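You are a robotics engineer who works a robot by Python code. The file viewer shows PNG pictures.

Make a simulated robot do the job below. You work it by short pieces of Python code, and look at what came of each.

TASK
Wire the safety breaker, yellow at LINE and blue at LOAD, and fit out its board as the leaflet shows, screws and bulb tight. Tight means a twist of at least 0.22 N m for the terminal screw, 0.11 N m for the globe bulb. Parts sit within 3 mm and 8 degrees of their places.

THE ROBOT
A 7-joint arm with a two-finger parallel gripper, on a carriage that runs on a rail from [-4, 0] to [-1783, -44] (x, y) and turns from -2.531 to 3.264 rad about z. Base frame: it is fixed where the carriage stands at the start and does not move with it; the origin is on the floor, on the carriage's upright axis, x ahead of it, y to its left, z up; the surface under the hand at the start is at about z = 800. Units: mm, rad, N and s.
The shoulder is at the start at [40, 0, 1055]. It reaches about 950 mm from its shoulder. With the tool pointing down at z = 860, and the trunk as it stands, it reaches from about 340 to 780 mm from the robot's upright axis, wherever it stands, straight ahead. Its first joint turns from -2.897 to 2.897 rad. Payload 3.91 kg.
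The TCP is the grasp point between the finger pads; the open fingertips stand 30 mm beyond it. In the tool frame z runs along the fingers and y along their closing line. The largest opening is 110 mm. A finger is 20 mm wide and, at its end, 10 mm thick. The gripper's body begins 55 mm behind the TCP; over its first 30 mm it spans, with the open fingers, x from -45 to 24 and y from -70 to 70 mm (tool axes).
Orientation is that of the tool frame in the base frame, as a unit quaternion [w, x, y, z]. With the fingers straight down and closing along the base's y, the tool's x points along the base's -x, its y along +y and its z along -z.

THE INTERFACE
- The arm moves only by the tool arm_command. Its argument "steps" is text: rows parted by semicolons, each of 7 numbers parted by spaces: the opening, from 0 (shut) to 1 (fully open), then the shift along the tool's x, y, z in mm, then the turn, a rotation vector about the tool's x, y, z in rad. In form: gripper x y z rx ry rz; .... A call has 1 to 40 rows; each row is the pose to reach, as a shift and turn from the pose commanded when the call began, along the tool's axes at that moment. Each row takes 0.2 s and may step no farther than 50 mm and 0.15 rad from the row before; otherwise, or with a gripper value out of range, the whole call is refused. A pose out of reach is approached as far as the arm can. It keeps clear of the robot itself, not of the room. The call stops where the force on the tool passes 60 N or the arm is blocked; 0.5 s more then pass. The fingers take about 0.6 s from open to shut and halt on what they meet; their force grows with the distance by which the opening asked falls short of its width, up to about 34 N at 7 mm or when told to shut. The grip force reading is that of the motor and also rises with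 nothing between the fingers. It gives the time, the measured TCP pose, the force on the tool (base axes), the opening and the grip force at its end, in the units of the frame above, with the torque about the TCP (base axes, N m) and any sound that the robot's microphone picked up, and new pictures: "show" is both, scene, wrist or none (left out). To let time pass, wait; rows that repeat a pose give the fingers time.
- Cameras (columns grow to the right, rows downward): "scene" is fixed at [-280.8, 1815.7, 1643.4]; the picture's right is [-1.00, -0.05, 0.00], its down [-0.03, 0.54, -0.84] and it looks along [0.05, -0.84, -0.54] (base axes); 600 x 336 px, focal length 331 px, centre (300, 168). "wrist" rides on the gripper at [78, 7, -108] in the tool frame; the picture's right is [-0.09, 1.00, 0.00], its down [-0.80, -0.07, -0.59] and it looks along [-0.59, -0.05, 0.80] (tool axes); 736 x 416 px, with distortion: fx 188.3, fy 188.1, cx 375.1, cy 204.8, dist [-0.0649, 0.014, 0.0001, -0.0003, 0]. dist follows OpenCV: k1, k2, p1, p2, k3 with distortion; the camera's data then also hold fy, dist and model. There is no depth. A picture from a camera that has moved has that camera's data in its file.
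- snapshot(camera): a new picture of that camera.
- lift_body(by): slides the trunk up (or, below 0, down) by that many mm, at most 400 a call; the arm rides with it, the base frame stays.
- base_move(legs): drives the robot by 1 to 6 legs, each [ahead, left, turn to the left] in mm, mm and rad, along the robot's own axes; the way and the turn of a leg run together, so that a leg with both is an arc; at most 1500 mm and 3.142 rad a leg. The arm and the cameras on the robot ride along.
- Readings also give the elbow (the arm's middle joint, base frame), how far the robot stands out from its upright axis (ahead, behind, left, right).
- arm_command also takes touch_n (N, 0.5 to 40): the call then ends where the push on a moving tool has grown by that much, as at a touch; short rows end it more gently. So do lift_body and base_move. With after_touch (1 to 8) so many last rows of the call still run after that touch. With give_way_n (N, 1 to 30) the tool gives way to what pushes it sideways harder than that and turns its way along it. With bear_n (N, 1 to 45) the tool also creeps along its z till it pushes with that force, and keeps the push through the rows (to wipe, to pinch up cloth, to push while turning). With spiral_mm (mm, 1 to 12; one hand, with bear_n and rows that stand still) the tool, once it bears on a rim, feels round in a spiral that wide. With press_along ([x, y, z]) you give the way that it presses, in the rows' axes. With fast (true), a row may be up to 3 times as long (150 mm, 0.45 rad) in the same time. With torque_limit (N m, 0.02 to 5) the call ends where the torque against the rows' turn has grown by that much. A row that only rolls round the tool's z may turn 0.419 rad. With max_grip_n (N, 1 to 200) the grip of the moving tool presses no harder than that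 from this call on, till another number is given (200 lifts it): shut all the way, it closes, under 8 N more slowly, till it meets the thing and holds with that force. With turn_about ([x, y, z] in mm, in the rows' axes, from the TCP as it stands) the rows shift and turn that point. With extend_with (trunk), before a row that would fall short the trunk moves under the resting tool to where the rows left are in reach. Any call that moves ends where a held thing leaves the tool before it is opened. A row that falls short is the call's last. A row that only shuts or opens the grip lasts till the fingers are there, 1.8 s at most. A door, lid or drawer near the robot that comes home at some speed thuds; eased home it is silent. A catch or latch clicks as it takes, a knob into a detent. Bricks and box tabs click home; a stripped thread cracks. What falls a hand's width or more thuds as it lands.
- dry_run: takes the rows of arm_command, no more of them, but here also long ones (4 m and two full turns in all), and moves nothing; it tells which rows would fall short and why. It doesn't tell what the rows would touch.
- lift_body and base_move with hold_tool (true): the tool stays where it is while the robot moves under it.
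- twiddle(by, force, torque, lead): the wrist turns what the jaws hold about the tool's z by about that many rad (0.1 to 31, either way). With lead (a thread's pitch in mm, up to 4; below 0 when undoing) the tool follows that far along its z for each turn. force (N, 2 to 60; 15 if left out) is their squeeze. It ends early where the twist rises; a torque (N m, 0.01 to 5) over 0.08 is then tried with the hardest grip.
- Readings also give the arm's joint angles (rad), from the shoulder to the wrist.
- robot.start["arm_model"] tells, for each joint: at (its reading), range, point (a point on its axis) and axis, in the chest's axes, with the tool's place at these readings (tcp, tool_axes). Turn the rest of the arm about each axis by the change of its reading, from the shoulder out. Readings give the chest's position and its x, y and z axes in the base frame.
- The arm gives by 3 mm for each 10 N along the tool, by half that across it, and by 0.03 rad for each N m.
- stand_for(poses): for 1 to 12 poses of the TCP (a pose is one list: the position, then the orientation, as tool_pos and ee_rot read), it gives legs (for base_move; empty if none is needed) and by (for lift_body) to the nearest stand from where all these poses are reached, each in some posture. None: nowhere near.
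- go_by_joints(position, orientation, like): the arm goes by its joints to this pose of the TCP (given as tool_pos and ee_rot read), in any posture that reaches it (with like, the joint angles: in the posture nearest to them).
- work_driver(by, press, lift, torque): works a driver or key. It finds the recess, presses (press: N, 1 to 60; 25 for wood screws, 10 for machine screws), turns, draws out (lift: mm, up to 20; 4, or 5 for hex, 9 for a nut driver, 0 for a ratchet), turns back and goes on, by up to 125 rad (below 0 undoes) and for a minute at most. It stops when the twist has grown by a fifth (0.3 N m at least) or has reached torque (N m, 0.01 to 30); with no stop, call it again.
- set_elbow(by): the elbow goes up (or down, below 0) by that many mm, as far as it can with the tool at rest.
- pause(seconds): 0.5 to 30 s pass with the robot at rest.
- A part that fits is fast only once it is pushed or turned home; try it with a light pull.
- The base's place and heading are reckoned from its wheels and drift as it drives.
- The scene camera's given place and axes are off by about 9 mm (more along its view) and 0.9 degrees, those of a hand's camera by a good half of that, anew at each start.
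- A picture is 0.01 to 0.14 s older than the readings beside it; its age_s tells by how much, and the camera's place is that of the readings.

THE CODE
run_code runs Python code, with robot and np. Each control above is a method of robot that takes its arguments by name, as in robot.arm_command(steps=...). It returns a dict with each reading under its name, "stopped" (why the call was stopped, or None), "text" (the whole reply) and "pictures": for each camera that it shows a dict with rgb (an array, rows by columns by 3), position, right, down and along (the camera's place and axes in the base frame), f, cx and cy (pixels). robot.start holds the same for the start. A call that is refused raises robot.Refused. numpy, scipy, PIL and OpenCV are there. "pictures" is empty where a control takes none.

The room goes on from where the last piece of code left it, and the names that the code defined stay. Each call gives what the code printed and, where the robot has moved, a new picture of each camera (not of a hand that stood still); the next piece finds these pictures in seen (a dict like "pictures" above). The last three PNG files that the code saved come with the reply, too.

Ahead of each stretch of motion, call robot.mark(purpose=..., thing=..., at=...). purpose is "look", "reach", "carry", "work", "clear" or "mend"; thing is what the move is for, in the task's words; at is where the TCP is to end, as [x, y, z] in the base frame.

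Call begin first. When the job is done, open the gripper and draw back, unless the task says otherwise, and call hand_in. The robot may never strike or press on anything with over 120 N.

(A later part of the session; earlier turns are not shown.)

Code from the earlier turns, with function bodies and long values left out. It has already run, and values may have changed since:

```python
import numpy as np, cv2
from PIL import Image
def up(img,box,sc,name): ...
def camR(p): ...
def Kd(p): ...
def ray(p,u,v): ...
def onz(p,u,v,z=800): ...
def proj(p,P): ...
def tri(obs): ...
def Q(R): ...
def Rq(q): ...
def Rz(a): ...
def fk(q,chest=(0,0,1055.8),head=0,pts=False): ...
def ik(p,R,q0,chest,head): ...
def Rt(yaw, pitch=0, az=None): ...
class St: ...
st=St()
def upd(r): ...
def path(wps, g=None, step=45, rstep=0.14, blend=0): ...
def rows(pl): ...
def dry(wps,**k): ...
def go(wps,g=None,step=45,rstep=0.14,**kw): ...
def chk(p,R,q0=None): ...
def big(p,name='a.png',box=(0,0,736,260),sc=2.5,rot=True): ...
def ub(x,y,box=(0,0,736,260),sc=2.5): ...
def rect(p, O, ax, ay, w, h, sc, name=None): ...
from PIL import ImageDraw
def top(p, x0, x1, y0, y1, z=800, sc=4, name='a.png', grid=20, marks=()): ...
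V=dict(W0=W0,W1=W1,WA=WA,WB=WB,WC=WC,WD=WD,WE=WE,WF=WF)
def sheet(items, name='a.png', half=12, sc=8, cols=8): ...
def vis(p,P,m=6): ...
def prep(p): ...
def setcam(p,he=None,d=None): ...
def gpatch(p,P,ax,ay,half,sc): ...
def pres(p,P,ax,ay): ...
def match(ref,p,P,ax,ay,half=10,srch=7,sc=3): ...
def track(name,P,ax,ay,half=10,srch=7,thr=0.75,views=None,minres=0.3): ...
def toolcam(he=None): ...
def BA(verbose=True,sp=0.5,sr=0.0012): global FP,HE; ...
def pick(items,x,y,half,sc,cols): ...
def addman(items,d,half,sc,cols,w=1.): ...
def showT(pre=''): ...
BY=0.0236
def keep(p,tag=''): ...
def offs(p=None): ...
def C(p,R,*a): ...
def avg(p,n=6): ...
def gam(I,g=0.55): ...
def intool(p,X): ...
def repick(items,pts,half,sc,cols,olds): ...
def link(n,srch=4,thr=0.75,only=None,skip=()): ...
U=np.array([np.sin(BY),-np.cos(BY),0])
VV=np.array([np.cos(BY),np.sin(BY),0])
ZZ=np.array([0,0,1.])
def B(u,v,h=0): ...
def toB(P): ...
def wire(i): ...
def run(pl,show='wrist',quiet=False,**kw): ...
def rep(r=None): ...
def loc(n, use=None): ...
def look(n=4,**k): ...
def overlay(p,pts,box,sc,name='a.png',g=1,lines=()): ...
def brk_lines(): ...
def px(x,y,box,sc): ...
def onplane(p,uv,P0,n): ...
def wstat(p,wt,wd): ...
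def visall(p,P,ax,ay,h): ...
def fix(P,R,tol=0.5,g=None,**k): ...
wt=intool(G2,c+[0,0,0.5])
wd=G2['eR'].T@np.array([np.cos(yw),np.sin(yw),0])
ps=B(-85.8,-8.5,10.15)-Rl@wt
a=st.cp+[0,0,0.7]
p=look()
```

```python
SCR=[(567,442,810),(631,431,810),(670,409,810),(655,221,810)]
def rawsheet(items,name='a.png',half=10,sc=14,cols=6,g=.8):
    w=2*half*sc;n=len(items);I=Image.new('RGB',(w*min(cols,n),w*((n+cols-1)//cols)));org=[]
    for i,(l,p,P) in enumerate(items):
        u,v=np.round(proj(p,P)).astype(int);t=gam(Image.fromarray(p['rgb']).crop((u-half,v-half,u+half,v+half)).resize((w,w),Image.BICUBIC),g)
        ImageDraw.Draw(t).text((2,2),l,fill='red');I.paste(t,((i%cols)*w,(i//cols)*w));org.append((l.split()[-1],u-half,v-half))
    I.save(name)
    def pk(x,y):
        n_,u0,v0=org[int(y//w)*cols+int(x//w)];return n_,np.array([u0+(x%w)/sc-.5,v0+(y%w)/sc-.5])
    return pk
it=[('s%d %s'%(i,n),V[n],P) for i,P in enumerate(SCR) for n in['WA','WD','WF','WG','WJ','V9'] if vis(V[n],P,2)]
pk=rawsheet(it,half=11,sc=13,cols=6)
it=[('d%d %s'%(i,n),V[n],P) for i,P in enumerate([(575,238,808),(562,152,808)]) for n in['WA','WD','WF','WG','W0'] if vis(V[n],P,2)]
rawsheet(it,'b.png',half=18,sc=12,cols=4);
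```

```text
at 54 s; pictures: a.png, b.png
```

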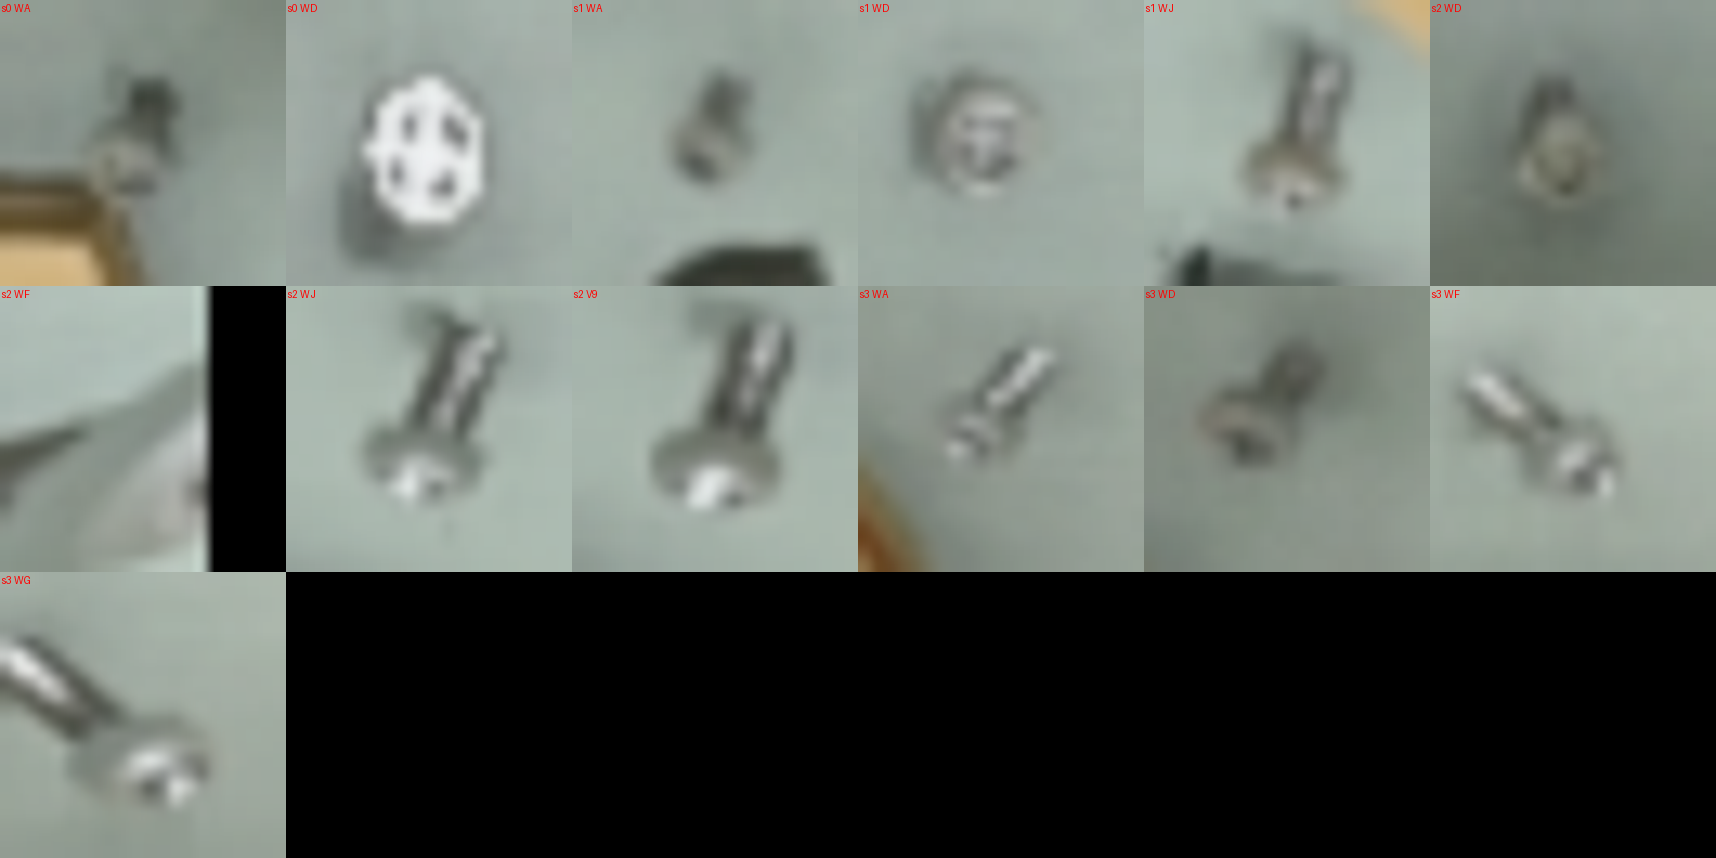

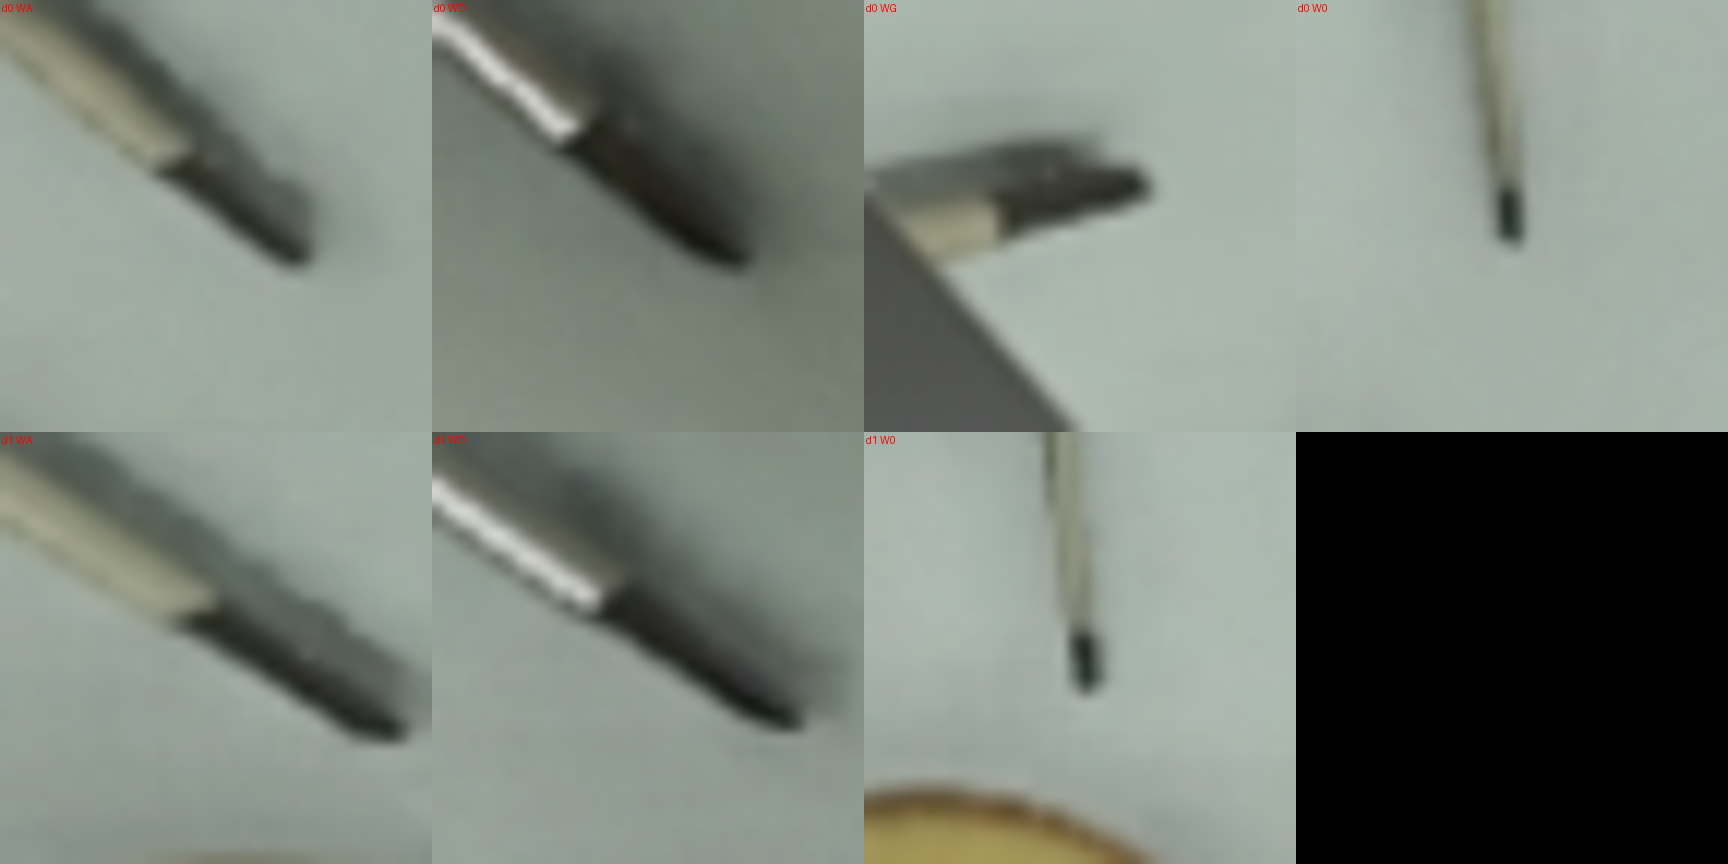

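```python
def T(pk,pts): return tri([(V[n],*uv) for n,uv in[pk(x,y) for x,y in pts]])
SH=[]
for pts in [[(128,163),(425,150)],[(710,148),(985,138),(1293,173)],[(1563,162),(422,460),(716,466)],[(980,430),(1250,425),(1572,460),(140,762)]]:
    X,e=T(pk,pts);SH.append(X);print(X,e)
for i,(x,y) in[(1,(1322,55)),(2,(475,335)),(2,(765,330)),(3,(1478,380))]:
    n,uv=pk(x,y);d=SH[i]-V[n]['position'];d[2]=0;print(onplane(V[n],uv,SH[i],d))
a=SH[2]-V['V9']['position'];a[2]=0;a/=np.linalg.norm(a);ax=np.cross(a,ZZ)
gam(rect(V['V9'],SH[2]-10*ax+8*ZZ,ax,-ZZ,20,24,30)).save('a.png')
```

```text
[566.51 441.15 813.53] [[0.0, 0.0], [-0.0, -0.0]]
[629.05 429.84 812.85] [[-0.0, 0.1], [0.0, 0.0], [0.2, -0.1]]
[668.82 408.14 813.39] [[0.1, -0.2], [-0.2, -0.1], [-0.1, 0.1]]
[650.81 221.04 813.66] [[-0.4, -0.1], [0.1, 0.2], [0.1, -0.2], [-0.0, -0.2]]
[629.61 429.35 799.91]
[668.72 408.27 799.87]
[668.89 408.06 800.19]
[650.78 221.   800.28]
at 54 s; pictures: a.png
```

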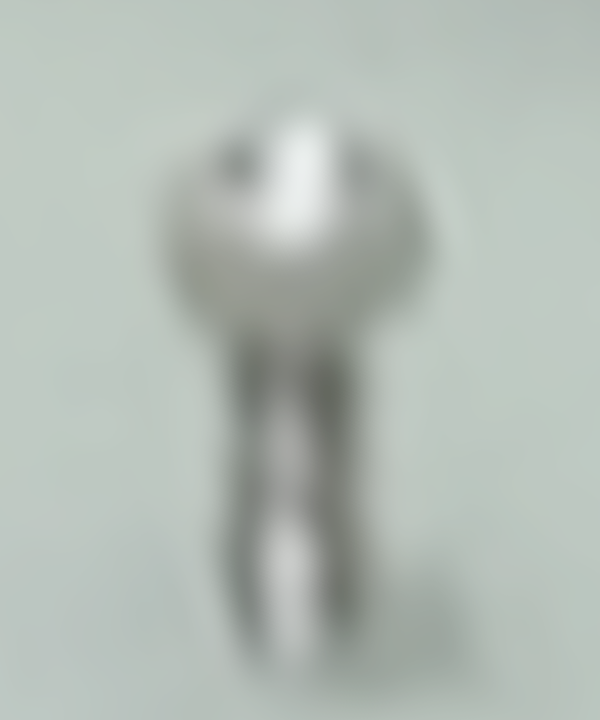

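```python
for P in SH: P[2]=813.3
sc_t=np.array([5.0,0,26.0]);Rs=Rt(np.pi/2+BY);psr=SH[1]-Rs@sc_t;chk(psr,Rs)
robot.mark(purpose='clear',thing='yellow wire',at=[388,660,900])
a=st.cp-0.7*U
go([(a,None,0.075),(a+[0,2,20],None,0.075,15),(a+[5,0,60],Rt(np.pi/2+BY,0.38),0.15)],show='wrist',quiet=True)
p=look();top(p,360,440,620,740,z=821.8,sc=8,name='b.png',marks=[B(u,v,10) for u in(-110.5,-123.5) for v in(-8.5,8.5)]);
robot.mark(purpose='reach',thing='terminal screw',at=psr.tolist())
go([((500,560,920),Rt(1.59,0.2),0.15),(psr+[-12,10,55],Rs,0.15),(psr+[-2,0,18],Rs,0.15,25)])
p=look();overlay(p,[SH[1],SH[1]-[0,0,13.3],SH[0],SH[2]],(290,100,470,220),8)
```

```text
[628.9 434.8 839.3] [ 0.39  1.28  0.31  0.65 -0.31  1.24 -0.9 ] err 0.0
V15 16 [('tSOCK', 0.95, [0.6, 0.9]), ('s1', 0.97, [0.8, 0.6]), ('s2', 0.98, [0.7, 0.6]), ('tET', 0.96, [0.6, 1.0]), ('tSO', 0.95, [0.5, 0.8]), ('tCK', 0.97, [0.6, 0.9]), ('tLI', 0.94, [0.3, 0.7]), ('tHT', 0.95, [0.3, 0.7]), ('tFU', 0.88, [0.1, 0.4]), ('kLO', 0.95, [0.6, 1.6]), ('kAD', 0.96, [0.6, 1.5]), ('kLI', 0.89, [0.3, 0.8]), ('kNE', 0.93, [0.6, 1.4])]
loc V15 16 d [ 0.23 -0.68 -0.22  0.15 -0.02  0.61] med 0.09 ep [393.57 653.06 909.68]
est [393.57 653.06 909.68] offset [-3.12  1.67 -1.14] [ 1.05  3.88 -1.43]
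t 58.4 p [628.9, 436.1, 857.9] z [0.001, -0.004, -1.0] y [-1.0, -0.025, -0.001] F [-0.1, 0.4, 0.0] T [-0.03, 0.01, -0.03] w 16.9 gf 0.0 q [0.382, 1.262, 0.286, 0.632, -0.29, 1.272, -0.915]
V16 14 [('h1', 0.97, [-0.6, 0.7]), ('h2', 0.93, [-0.5, 1.0]), ('h3', 0.96, [-0.5, 1.4]), ('c_nr', 0.85, [-1.8, 1.3]), ('tLO', 0.85, [-1.4, 0.1]), ('tLA', 0.91, [-1.2, 0.3]), ('tMP', 0.9, [-1.1, 0.5])]
loc V16 14 d [-0.28 -0.8   0.43  0.53  0.36  1.29] med 0.13 ep [629.33 434.68 859.04]
est [629.33 434.68 859.04] offset [-2.39  0.16 -1.74] [ 3.33  2.21 -2.3 ]
at 58 s; pictures: scene, wrist, b.png, a.png
```

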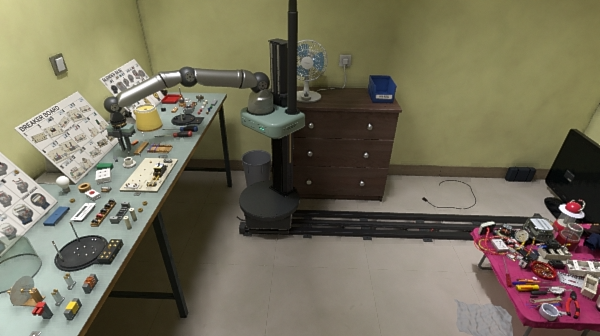

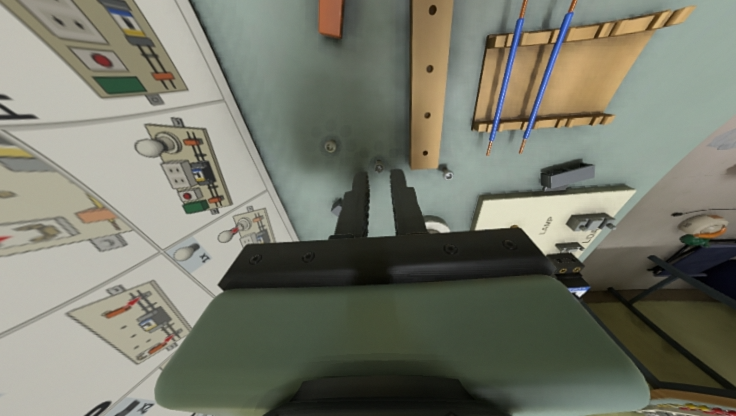

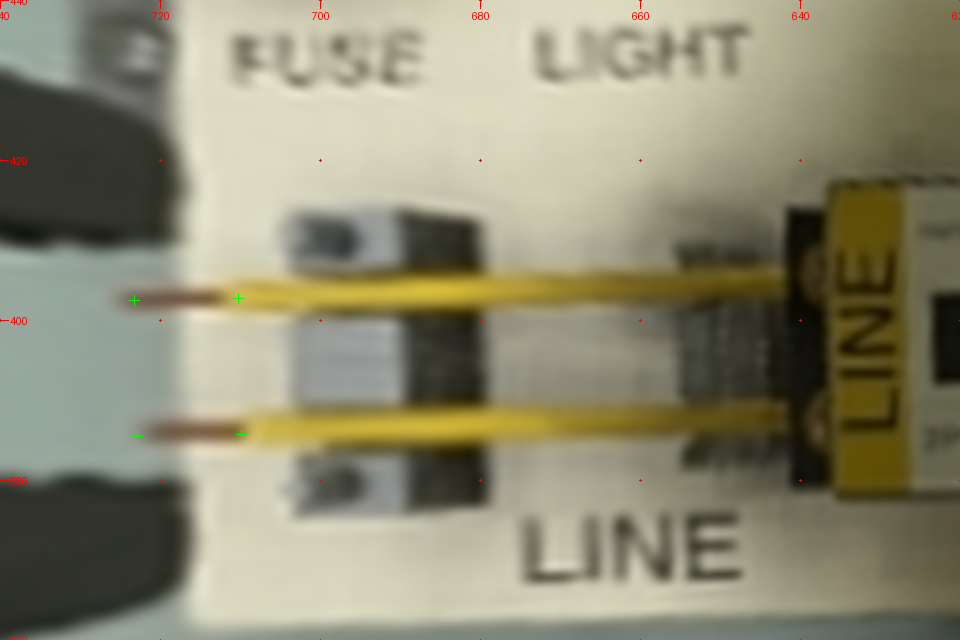

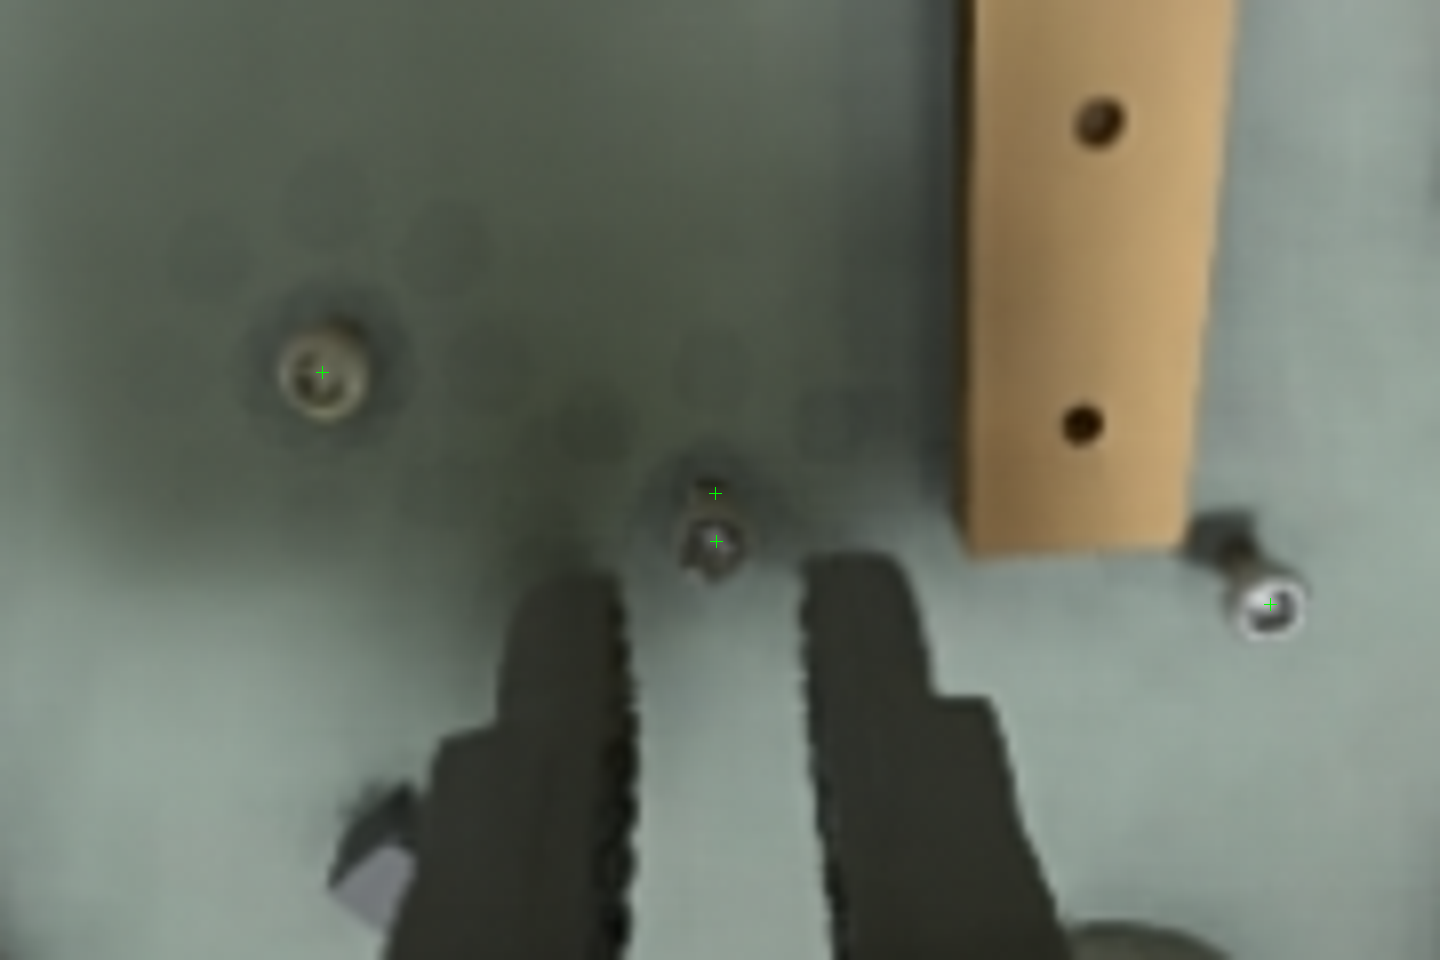

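```python
go([C(psr,Rs,0.15,8)]);p=look();print(psr-p['ep'],intool(p,SH[1]))
overlay(p,[SH[1],SH[1]-[0,0,13.3],p['ep']+p['eR']@sc_t],(345,150,415,200),16)
```

```text
t 59.3 p [628.2, 435.5, 839.5] z [0.001, -0.004, -1.0] y [-1.0, -0.025, -0.001] F [-1.2, 0.3, 0.3] T [0.01, 0.0, 0.0] w 16.9 gf 0.1 q [0.384, 1.283, 0.283, 0.648, -0.29, 1.236, -0.911]
V17 13 [('h1', 0.99, [0.3, 1.1]), ('h2', 0.94, [0.3, 0.9]), ('h3', 0.99, [0.5, 0.9]), ('c_nr', 0.82, [1.4, 2.0]), ('tLAMP', 0.9, [0.7, 1.0]), ('tLA', 0.95, [0.5, 1.0]), ('tMP', 0.91, [0.8, 1.2])]
loc V17 13 d [-0.03 -0.42 -1.14  0.04 -0.63  0.33] med 0.1 ep [628.23 434.2  838.16]
est [628.23 434.2  838.16] offset [-1.69  0.79 -0.61] [ 7.32  4.25 -4.5 ]
[0.7  0.63 1.14] [ 4.28 -0.66 24.88]
at 59 s; pictures: scene, wrist, a.png
```

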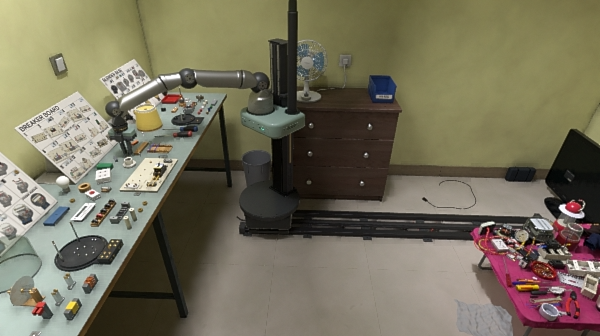

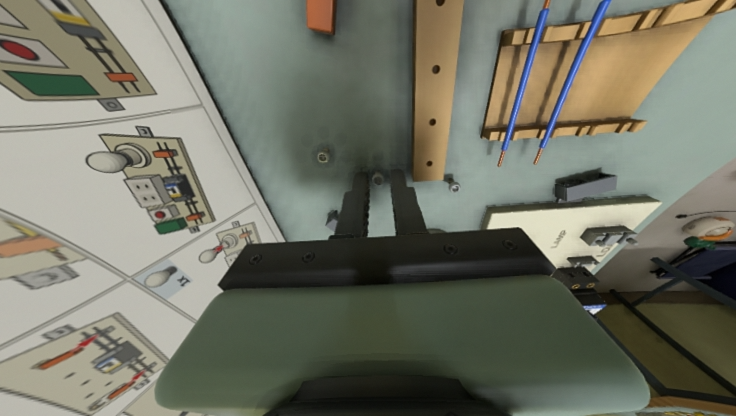

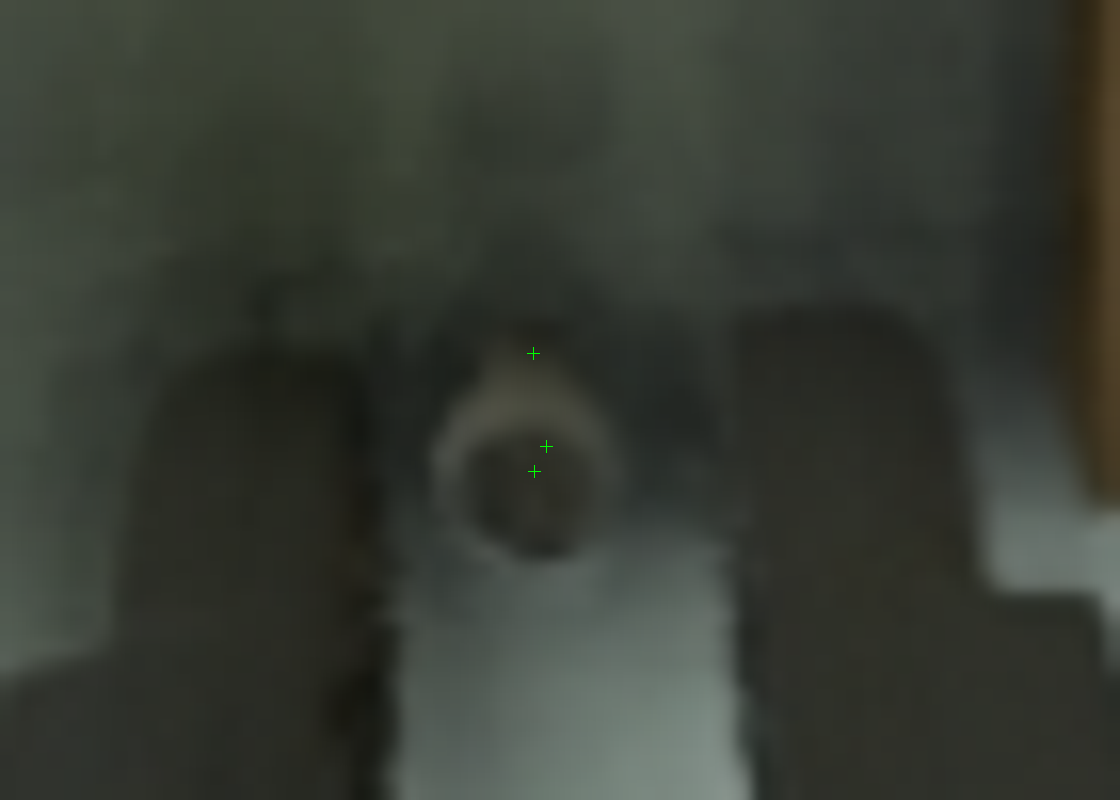

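```python
go([(st.cp+[1.3,0.6,0.8],None,0.15)]);p=look();print(psr-p['ep'],intool(p,SH[1]))
overlay(p,[SH[1],SH[1]-[0,0,13.3],p['ep']+p['eR']@sc_t],(345,150,415,200),16,g=.6)
```

```text
t 59.9 p [630.1, 435.7, 839.4] z [0.004, -0.001, -1.0] y [-1.0, -0.025, -0.004] F [-0.5, -0.6, 0.1] T [0.02, 0.0, 0.0] w 16.9 gf 0.1 q [0.38, 1.293, 0.283, 0.623, -0.29, 1.248, -0.915]
V18 13 [('h1', 0.99, [0.6, -0.2]), ('h2', 0.94, [0.5, -0.4]), ('h3', 0.99, [0.6, -0.4]), ('c_nr', 0.82, [0.9, 0.6]), ('tLAMP', 0.93, [0.5, -0.1]), ('tLA', 0.95, [0.4, -0.1]), ('tMP', 0.93, [0.7, -0.0])]
loc V18 13 d [ 0.28  0.19 -0.1  -0.01 -0.65  0.24] med 0.14 ep [630.01 435.34 839.19]
est [630.01 435.34 839.19] offset [-2.17  0.25 -0.84] [ 5.05  5.86 -4.75]
[-1.08 -0.5   0.11] [ 5.43  1.2  25.9 ]
at 60 s; pictures: scene, wrist, a.png
```

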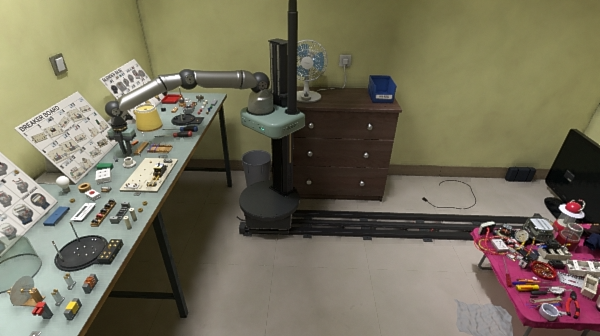

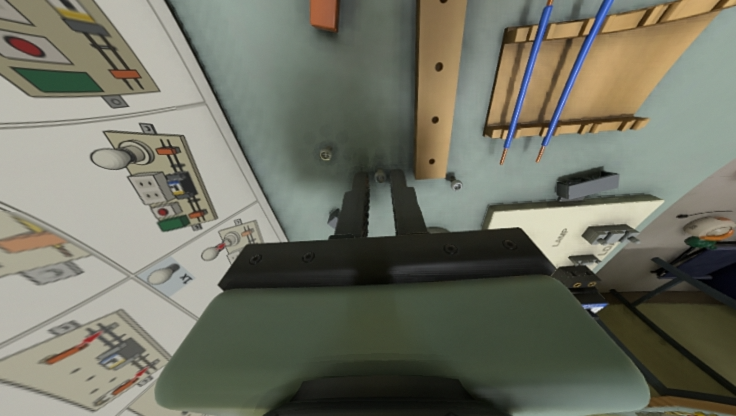

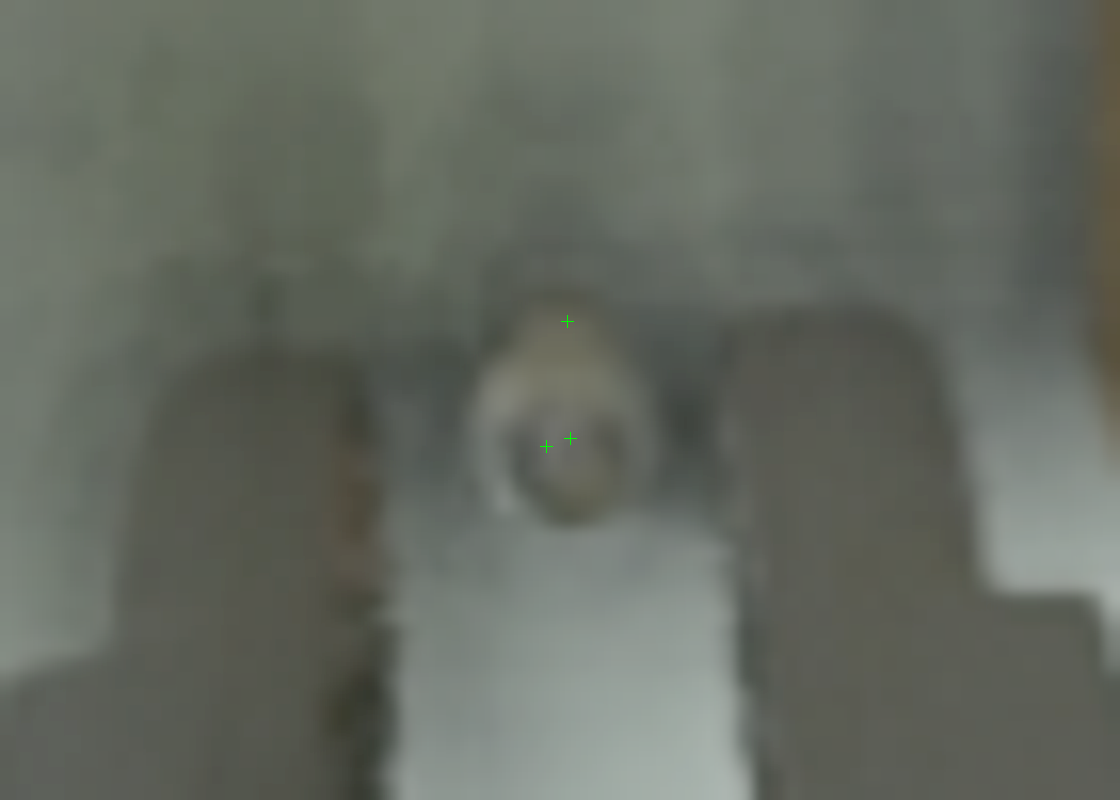

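```python
a=st.cp+[-0.35,0,0]
go([(a,None,0.15),(a,None,0.0)],max_grip_n=7);p=look();S1=p;print(intool(p,SH[1]))
overlay(p,[SH[1],SH[1]-[0,0,13.3],p['ep']+p['eR']@sc_t],(345,150,415,200),16,g=.6)
```

```text
t 60.8 p [630.0, 435.6, 839.6] z [0.004, -0.001, -1.0] y [-1.0, -0.025, -0.004] F [-0.3, -0.4, 0.5] T [0.02, -0.02, -0.01] w 8.2 gf 7.9 q [0.38, 1.293, 0.283, 0.623, -0.29, 1.248, -0.915]
V19 13 [('h1', 0.99, [0.6, -0.2]), ('h2', 0.94, [0.4, -0.6]), ('h3', 0.99, [0.6, -0.5]), ('c_nr', 0.83, [1.0, 0.6]), ('tLAMP', 0.92, [0.6, -0.1]), ('tLA', 0.95, [0.4, -0.1]), ('tMP', 0.91, [0.8, -0.0])]
loc V19 13 d [ 0.26  0.26 -0.17 -0.1  -0.61  0.23] med 0.15 ep [629.9  435.31 839.33]
est [629.9  435.31 839.33] offset [-2.41  0.28 -0.97] [ 5.15  5.89 -4.69]
[ 5.4   1.08 26.04]
at 61 s; pictures: scene, wrist, a.png
```

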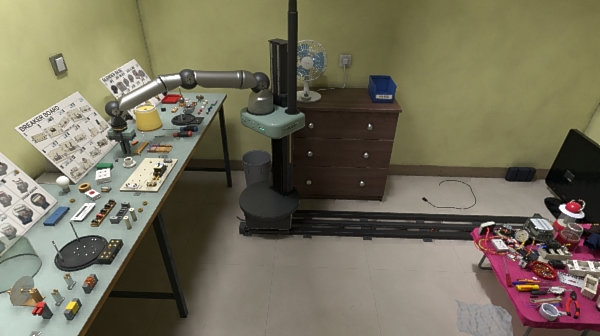

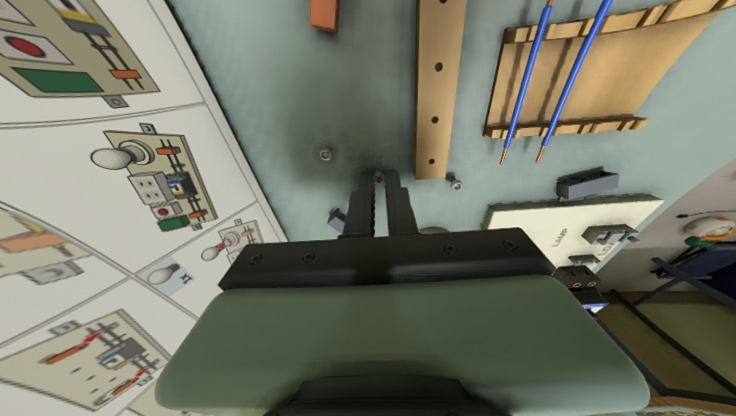

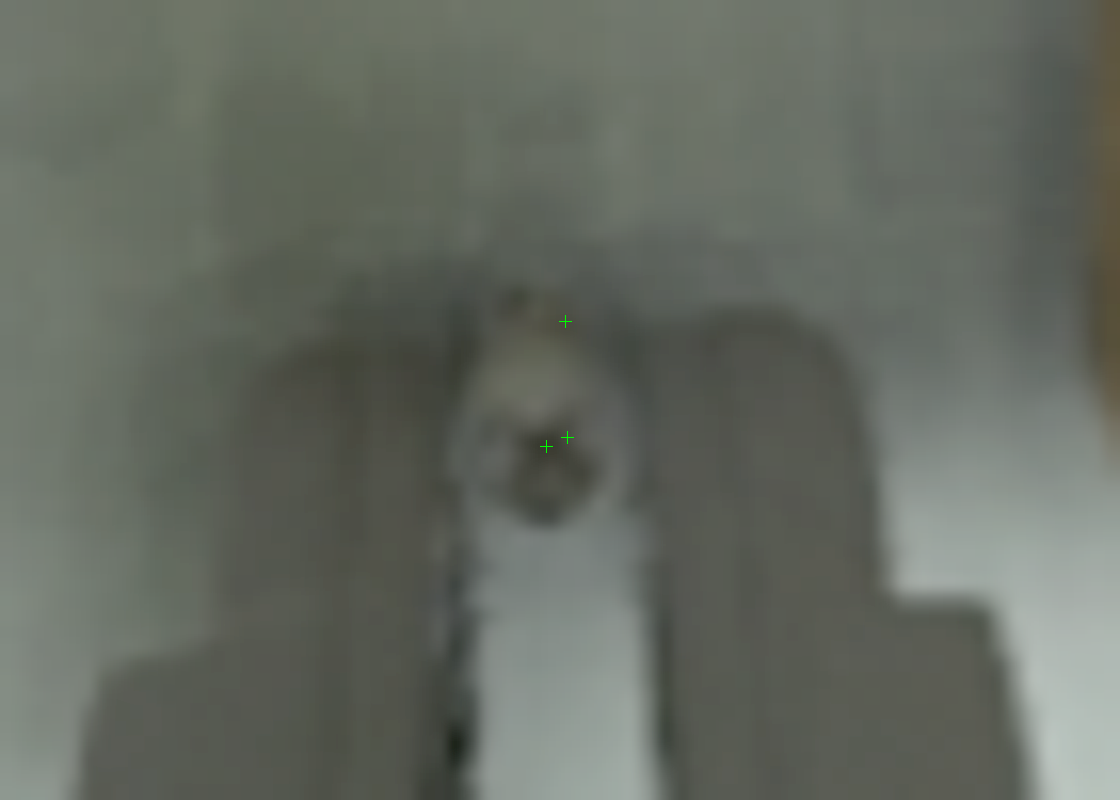

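```python
tip_t=np.array([5.4,0,39.6]);HS=21.7
hole=B(-28.3,-8.45,HS);ph=hole-Rs@tip_t;print(ph)
robot.mark(purpose='carry',thing='terminal screw',at=ph.tolist())
go([(st.cp+[0,0,20],None,None,20),(st.cp+[-25,25,70],None),((420,620,925),Rs),(ph+[-2,0,35],Rs),(ph+[-2,0,7],Rs,None,15)])
p=look();print('tip',toB(p['ep']+p['eR']@tip_t))
def rings(s_=-1): return [[B(s_*28.3+r*np.cos(a),v+r*np.sin(a),HS) for a in np.linspace(0,2*np.pi,17)] for v in(-8.45,8.55) for r in(2.2,4.6)]
overlay(p,[p['ep']+p['eR']@tip_t,p['ep']+p['eR']@(tip_t-[0,0,13.6])],(335,135,420,200),16,g=.6,lines=rings())
```

```text
[387.61 632.99 872.95]
t 63.6 p [387.9, 633.7, 878.2] z [0.004, -0.004, -1.0] y [-1.0, -0.025, -0.004] F [-0.4, 0.5, -1.1] T [0.0, 0.02, 0.06] w 8.3 gf 8.4 q [-0.019, 1.127, 0.302, 0.862, -0.298, 1.187, -0.44]
V20 16 [('tSOCK', 0.96, [-0.6, 0.0]), ('s1', 0.98, [-1.1, 0.3]), ('s2', 0.98, [-1.1, 0.3]), ('tLO', 0.95, [-0.7, -0.1]), ('tET', 0.97, [-0.7, 0.0]), ('tSO', 0.94, [-0.6, 0.0]), ('tCK', 0.98, [-0.7, 0.0]), ('tLI', 0.94, [-0.5, 0.2]), ('tHT', 0.94, [-0.6, 0.2]), ('kLO', 0.97, [-0.5, 0.5]), ('kAD', 0.94, [-0.7, 0.4]), ('kLI', 0.92, [-0.6, 0.0]), ('kNE', 0.9, [-0.4, 0.9])]
loc V20 16 d [-0.39 -0.06 -0.44  0.76  0.96  0.25] med 0.14 ep [387.73 632.74 878.09]
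est [387.73 632.74 878.09] offset [-2.13  0.25  1.86] [ 2.88  2.39 -2.05]
tip [-27.93  -8.23  26.85]
at 64 s; pictures: scene, wrist, a.png
```

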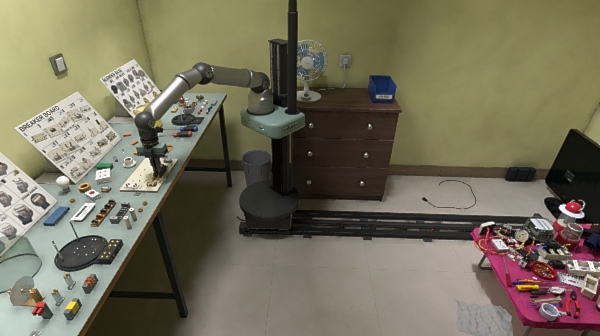

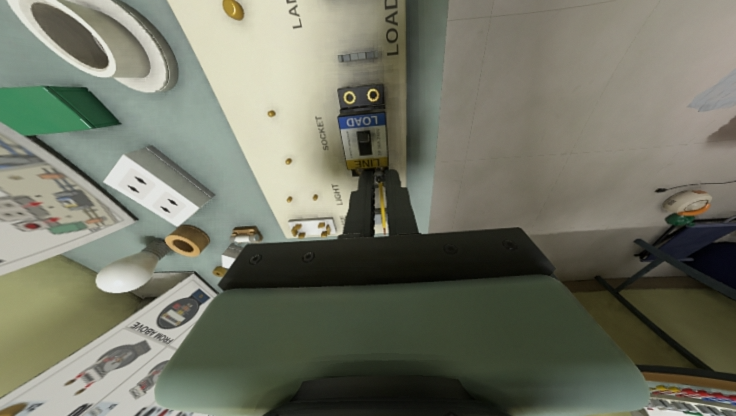

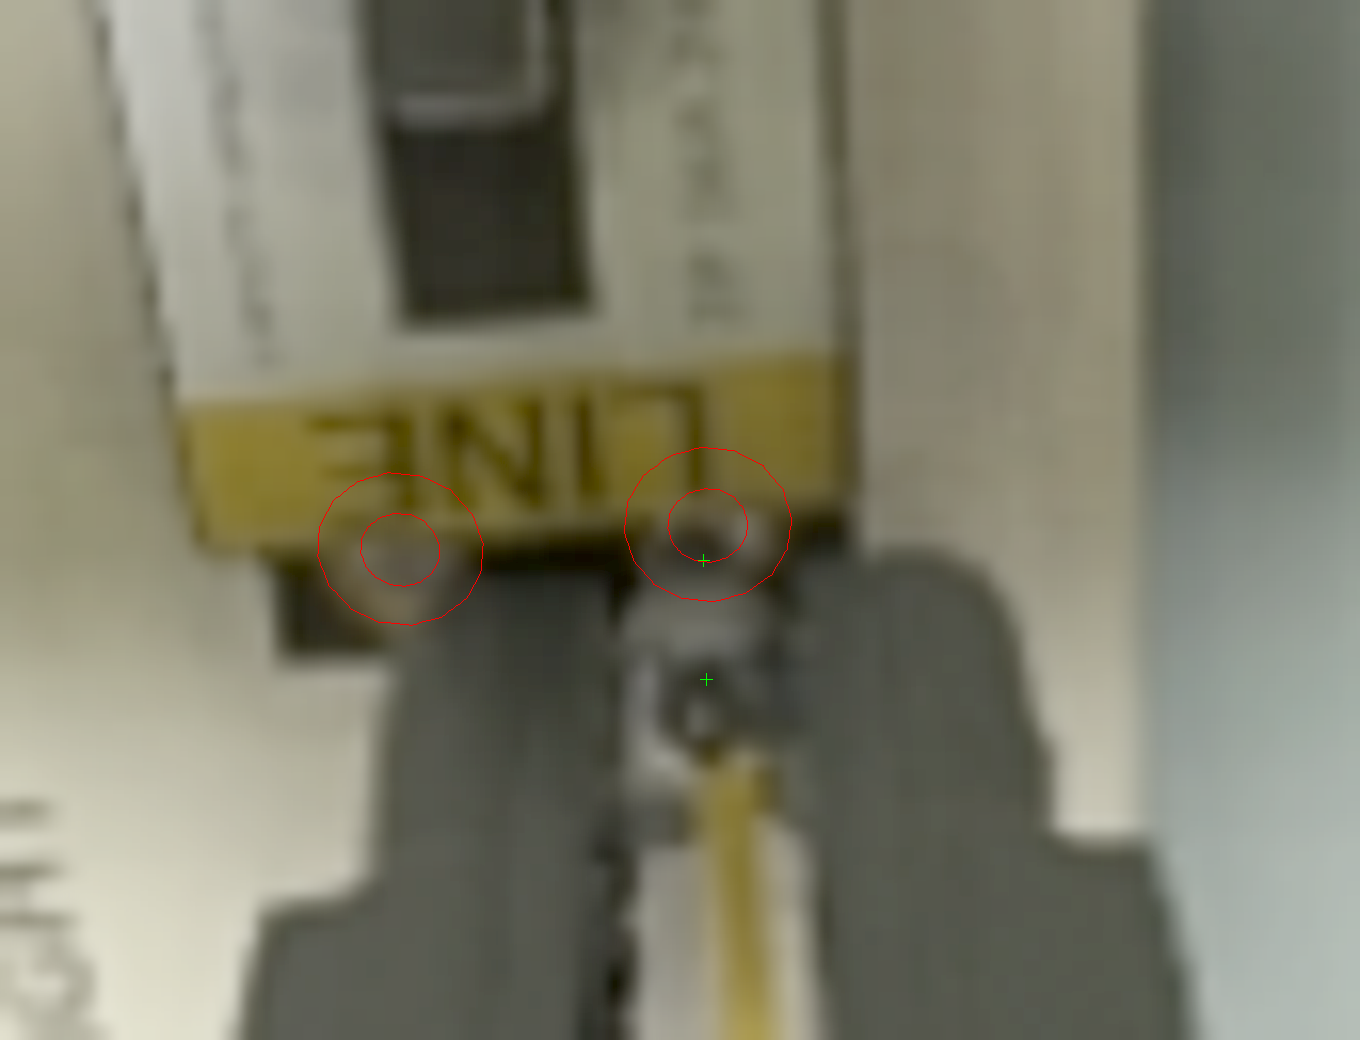

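```python
a=st.cp-0.35*U-0.25*VV
r=go([(a+[0,0,-3],None,None,3),(a+[0,0,-12],None,None,1)],touch_n=2.5)
p=look();print('tip',toB(p['ep']+p['eR']@tip_t))
overlay(p,[p['ep']+p['eR']@tip_t,p['ep']+p['eR']@(tip_t-[0,0,13.6])],(335,135,420,200),16,g=.6,lines=rings())
```

```text
t 66.1 p [387.0, 633.2, 867.4] z [0.004, -0.001, -1.0] y [-1.0, -0.025, -0.004] F [-0.6, 1.2, 0.3] T [0.02, 0.06, 0.0] w 8.3 gf 8.2 q [-0.021, 1.14, 0.3, 0.867, -0.3, 1.169, -0.438]
V21 15 [('tSOCK', 0.94, [0.2, 0.1]), ('s1', 0.98, [0.4, 0.2]), ('s2', 0.98, [0.3, 0.2]), ('tLO', 0.96, [0.0, 0.5]), ('tET', 0.95, [0.2, 0.2]), ('tSO', 0.93, [0.3, 0.1]), ('tCK', 0.96, [0.3, 0.1]), ('tLI', 0.94, [0.1, 0.0]), ('tHT', 0.94, [0.1, 0.1]), ('kLO', 0.95, [0.4, 0.6]), ('kAD', 0.96, [0.4, 0.5]), ('kLI', 0.89, [0.3, 0.1]), ('kNE', 0.94, [0.5, 0.5])]
loc V21 15 d [ 0.18 -0.27  0.13  0.46  0.51  0.08] med 0.13 ep [387.49 632.72 867.57]
est [387.49 632.72 867.57] offset [-2.14  0.62  0.38] [ 1.48  2.95 -2.21]
tip [-27.97  -8.44  16.32]
at 66 s; pictures: scene, wrist, a.png
```

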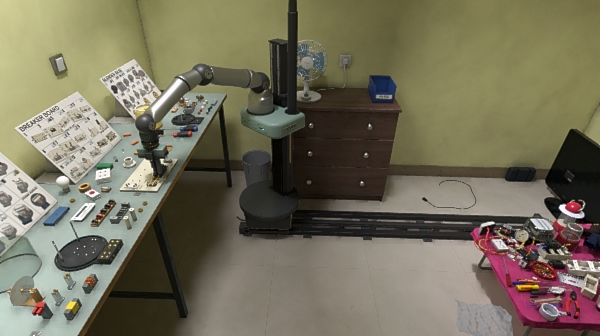

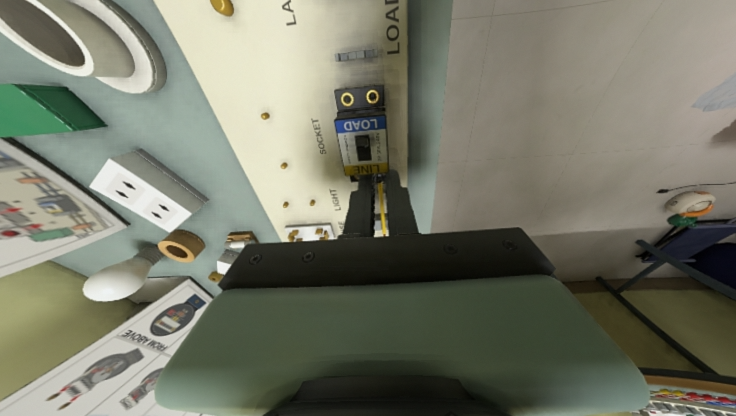

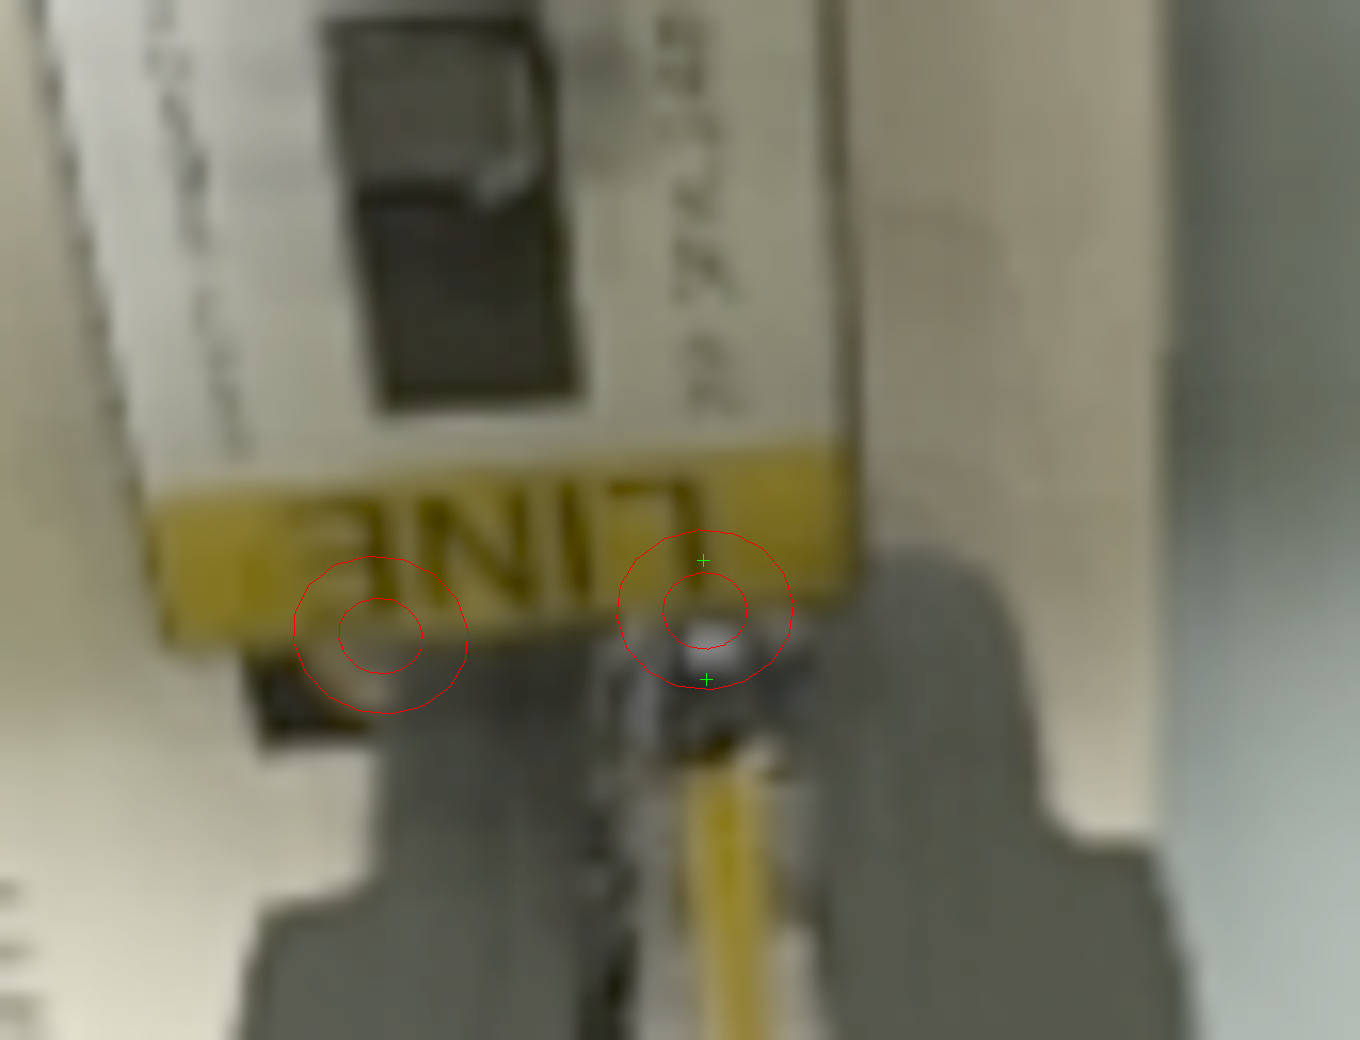

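```python
a=st.cp.copy()
r=go([(a+[0,0,-3.6],None,None,0.6),(a+[0,0,-3.6],None),(a+[0,0,-3.6],None)],touch_n=3)
p=look();print('tip',toB(p['ep']+p['eR']@tip_t))
overlay(p,[p['ep']+p['eR']@tip_t,p['ep']+p['eR']@(tip_t-[0,0,13.6])],(335,135,420,200),16,g=.6,lines=rings())
```

```text
t 67.8 p [387.6, 633.0, 866.0] z [0.004, -0.001, -1.0] y [-1.0, -0.025, -0.004] F [-0.4, 1.5, 1.0] T [-0.02, 0.0, -0.02] w 8.3 gf 8.4 q [-0.021, 1.141, 0.298, 0.867, -0.3, 1.168, -0.438]
    {'stopped in row 6': "the force on the tool changed by as much as was asked; the commanded pose now lies on the row's line, as far along as the tool got"} 
V22 15 [('tSOCK', 0.95, [-0.5, -0.2]), ('s1', 0.98, [-0.5, -0.2]), ('s2', 0.98, [-0.5, -0.2]), ('tLO', 0.96, [-0.9, 0.0]), ('tET', 0.96, [-0.5, -0.2]), ('tSO', 0.94, [-0.5, -0.2]), ('tCK', 0.96, [-0.5, -0.2]), ('tLI', 0.94, [-0.6, -0.0]), ('tHT', 0.94, [-0.5, -0.2]), ('kLO', 0.96, [-0.6, 0.1]), ('kAD', 0.98, [-0.6, 0.1]), ('kLI', 0.91, [-0.7, -0.4]), ('kNE', 0.93, [-0.4, 0.3])]
loc V22 15 d [-0.46  0.02  0.15  0.49  0.33  0.5 ] med 0.14 ep [387.31 632.86 866.48]
est [387.31 632.86 866.48] offset [-1.96  0.48 -0.48] [ 1.48  2.77 -2.04]
tip [-28.11  -8.63  15.24]
at 68 s; pictures: scene, wrist, a.png
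```

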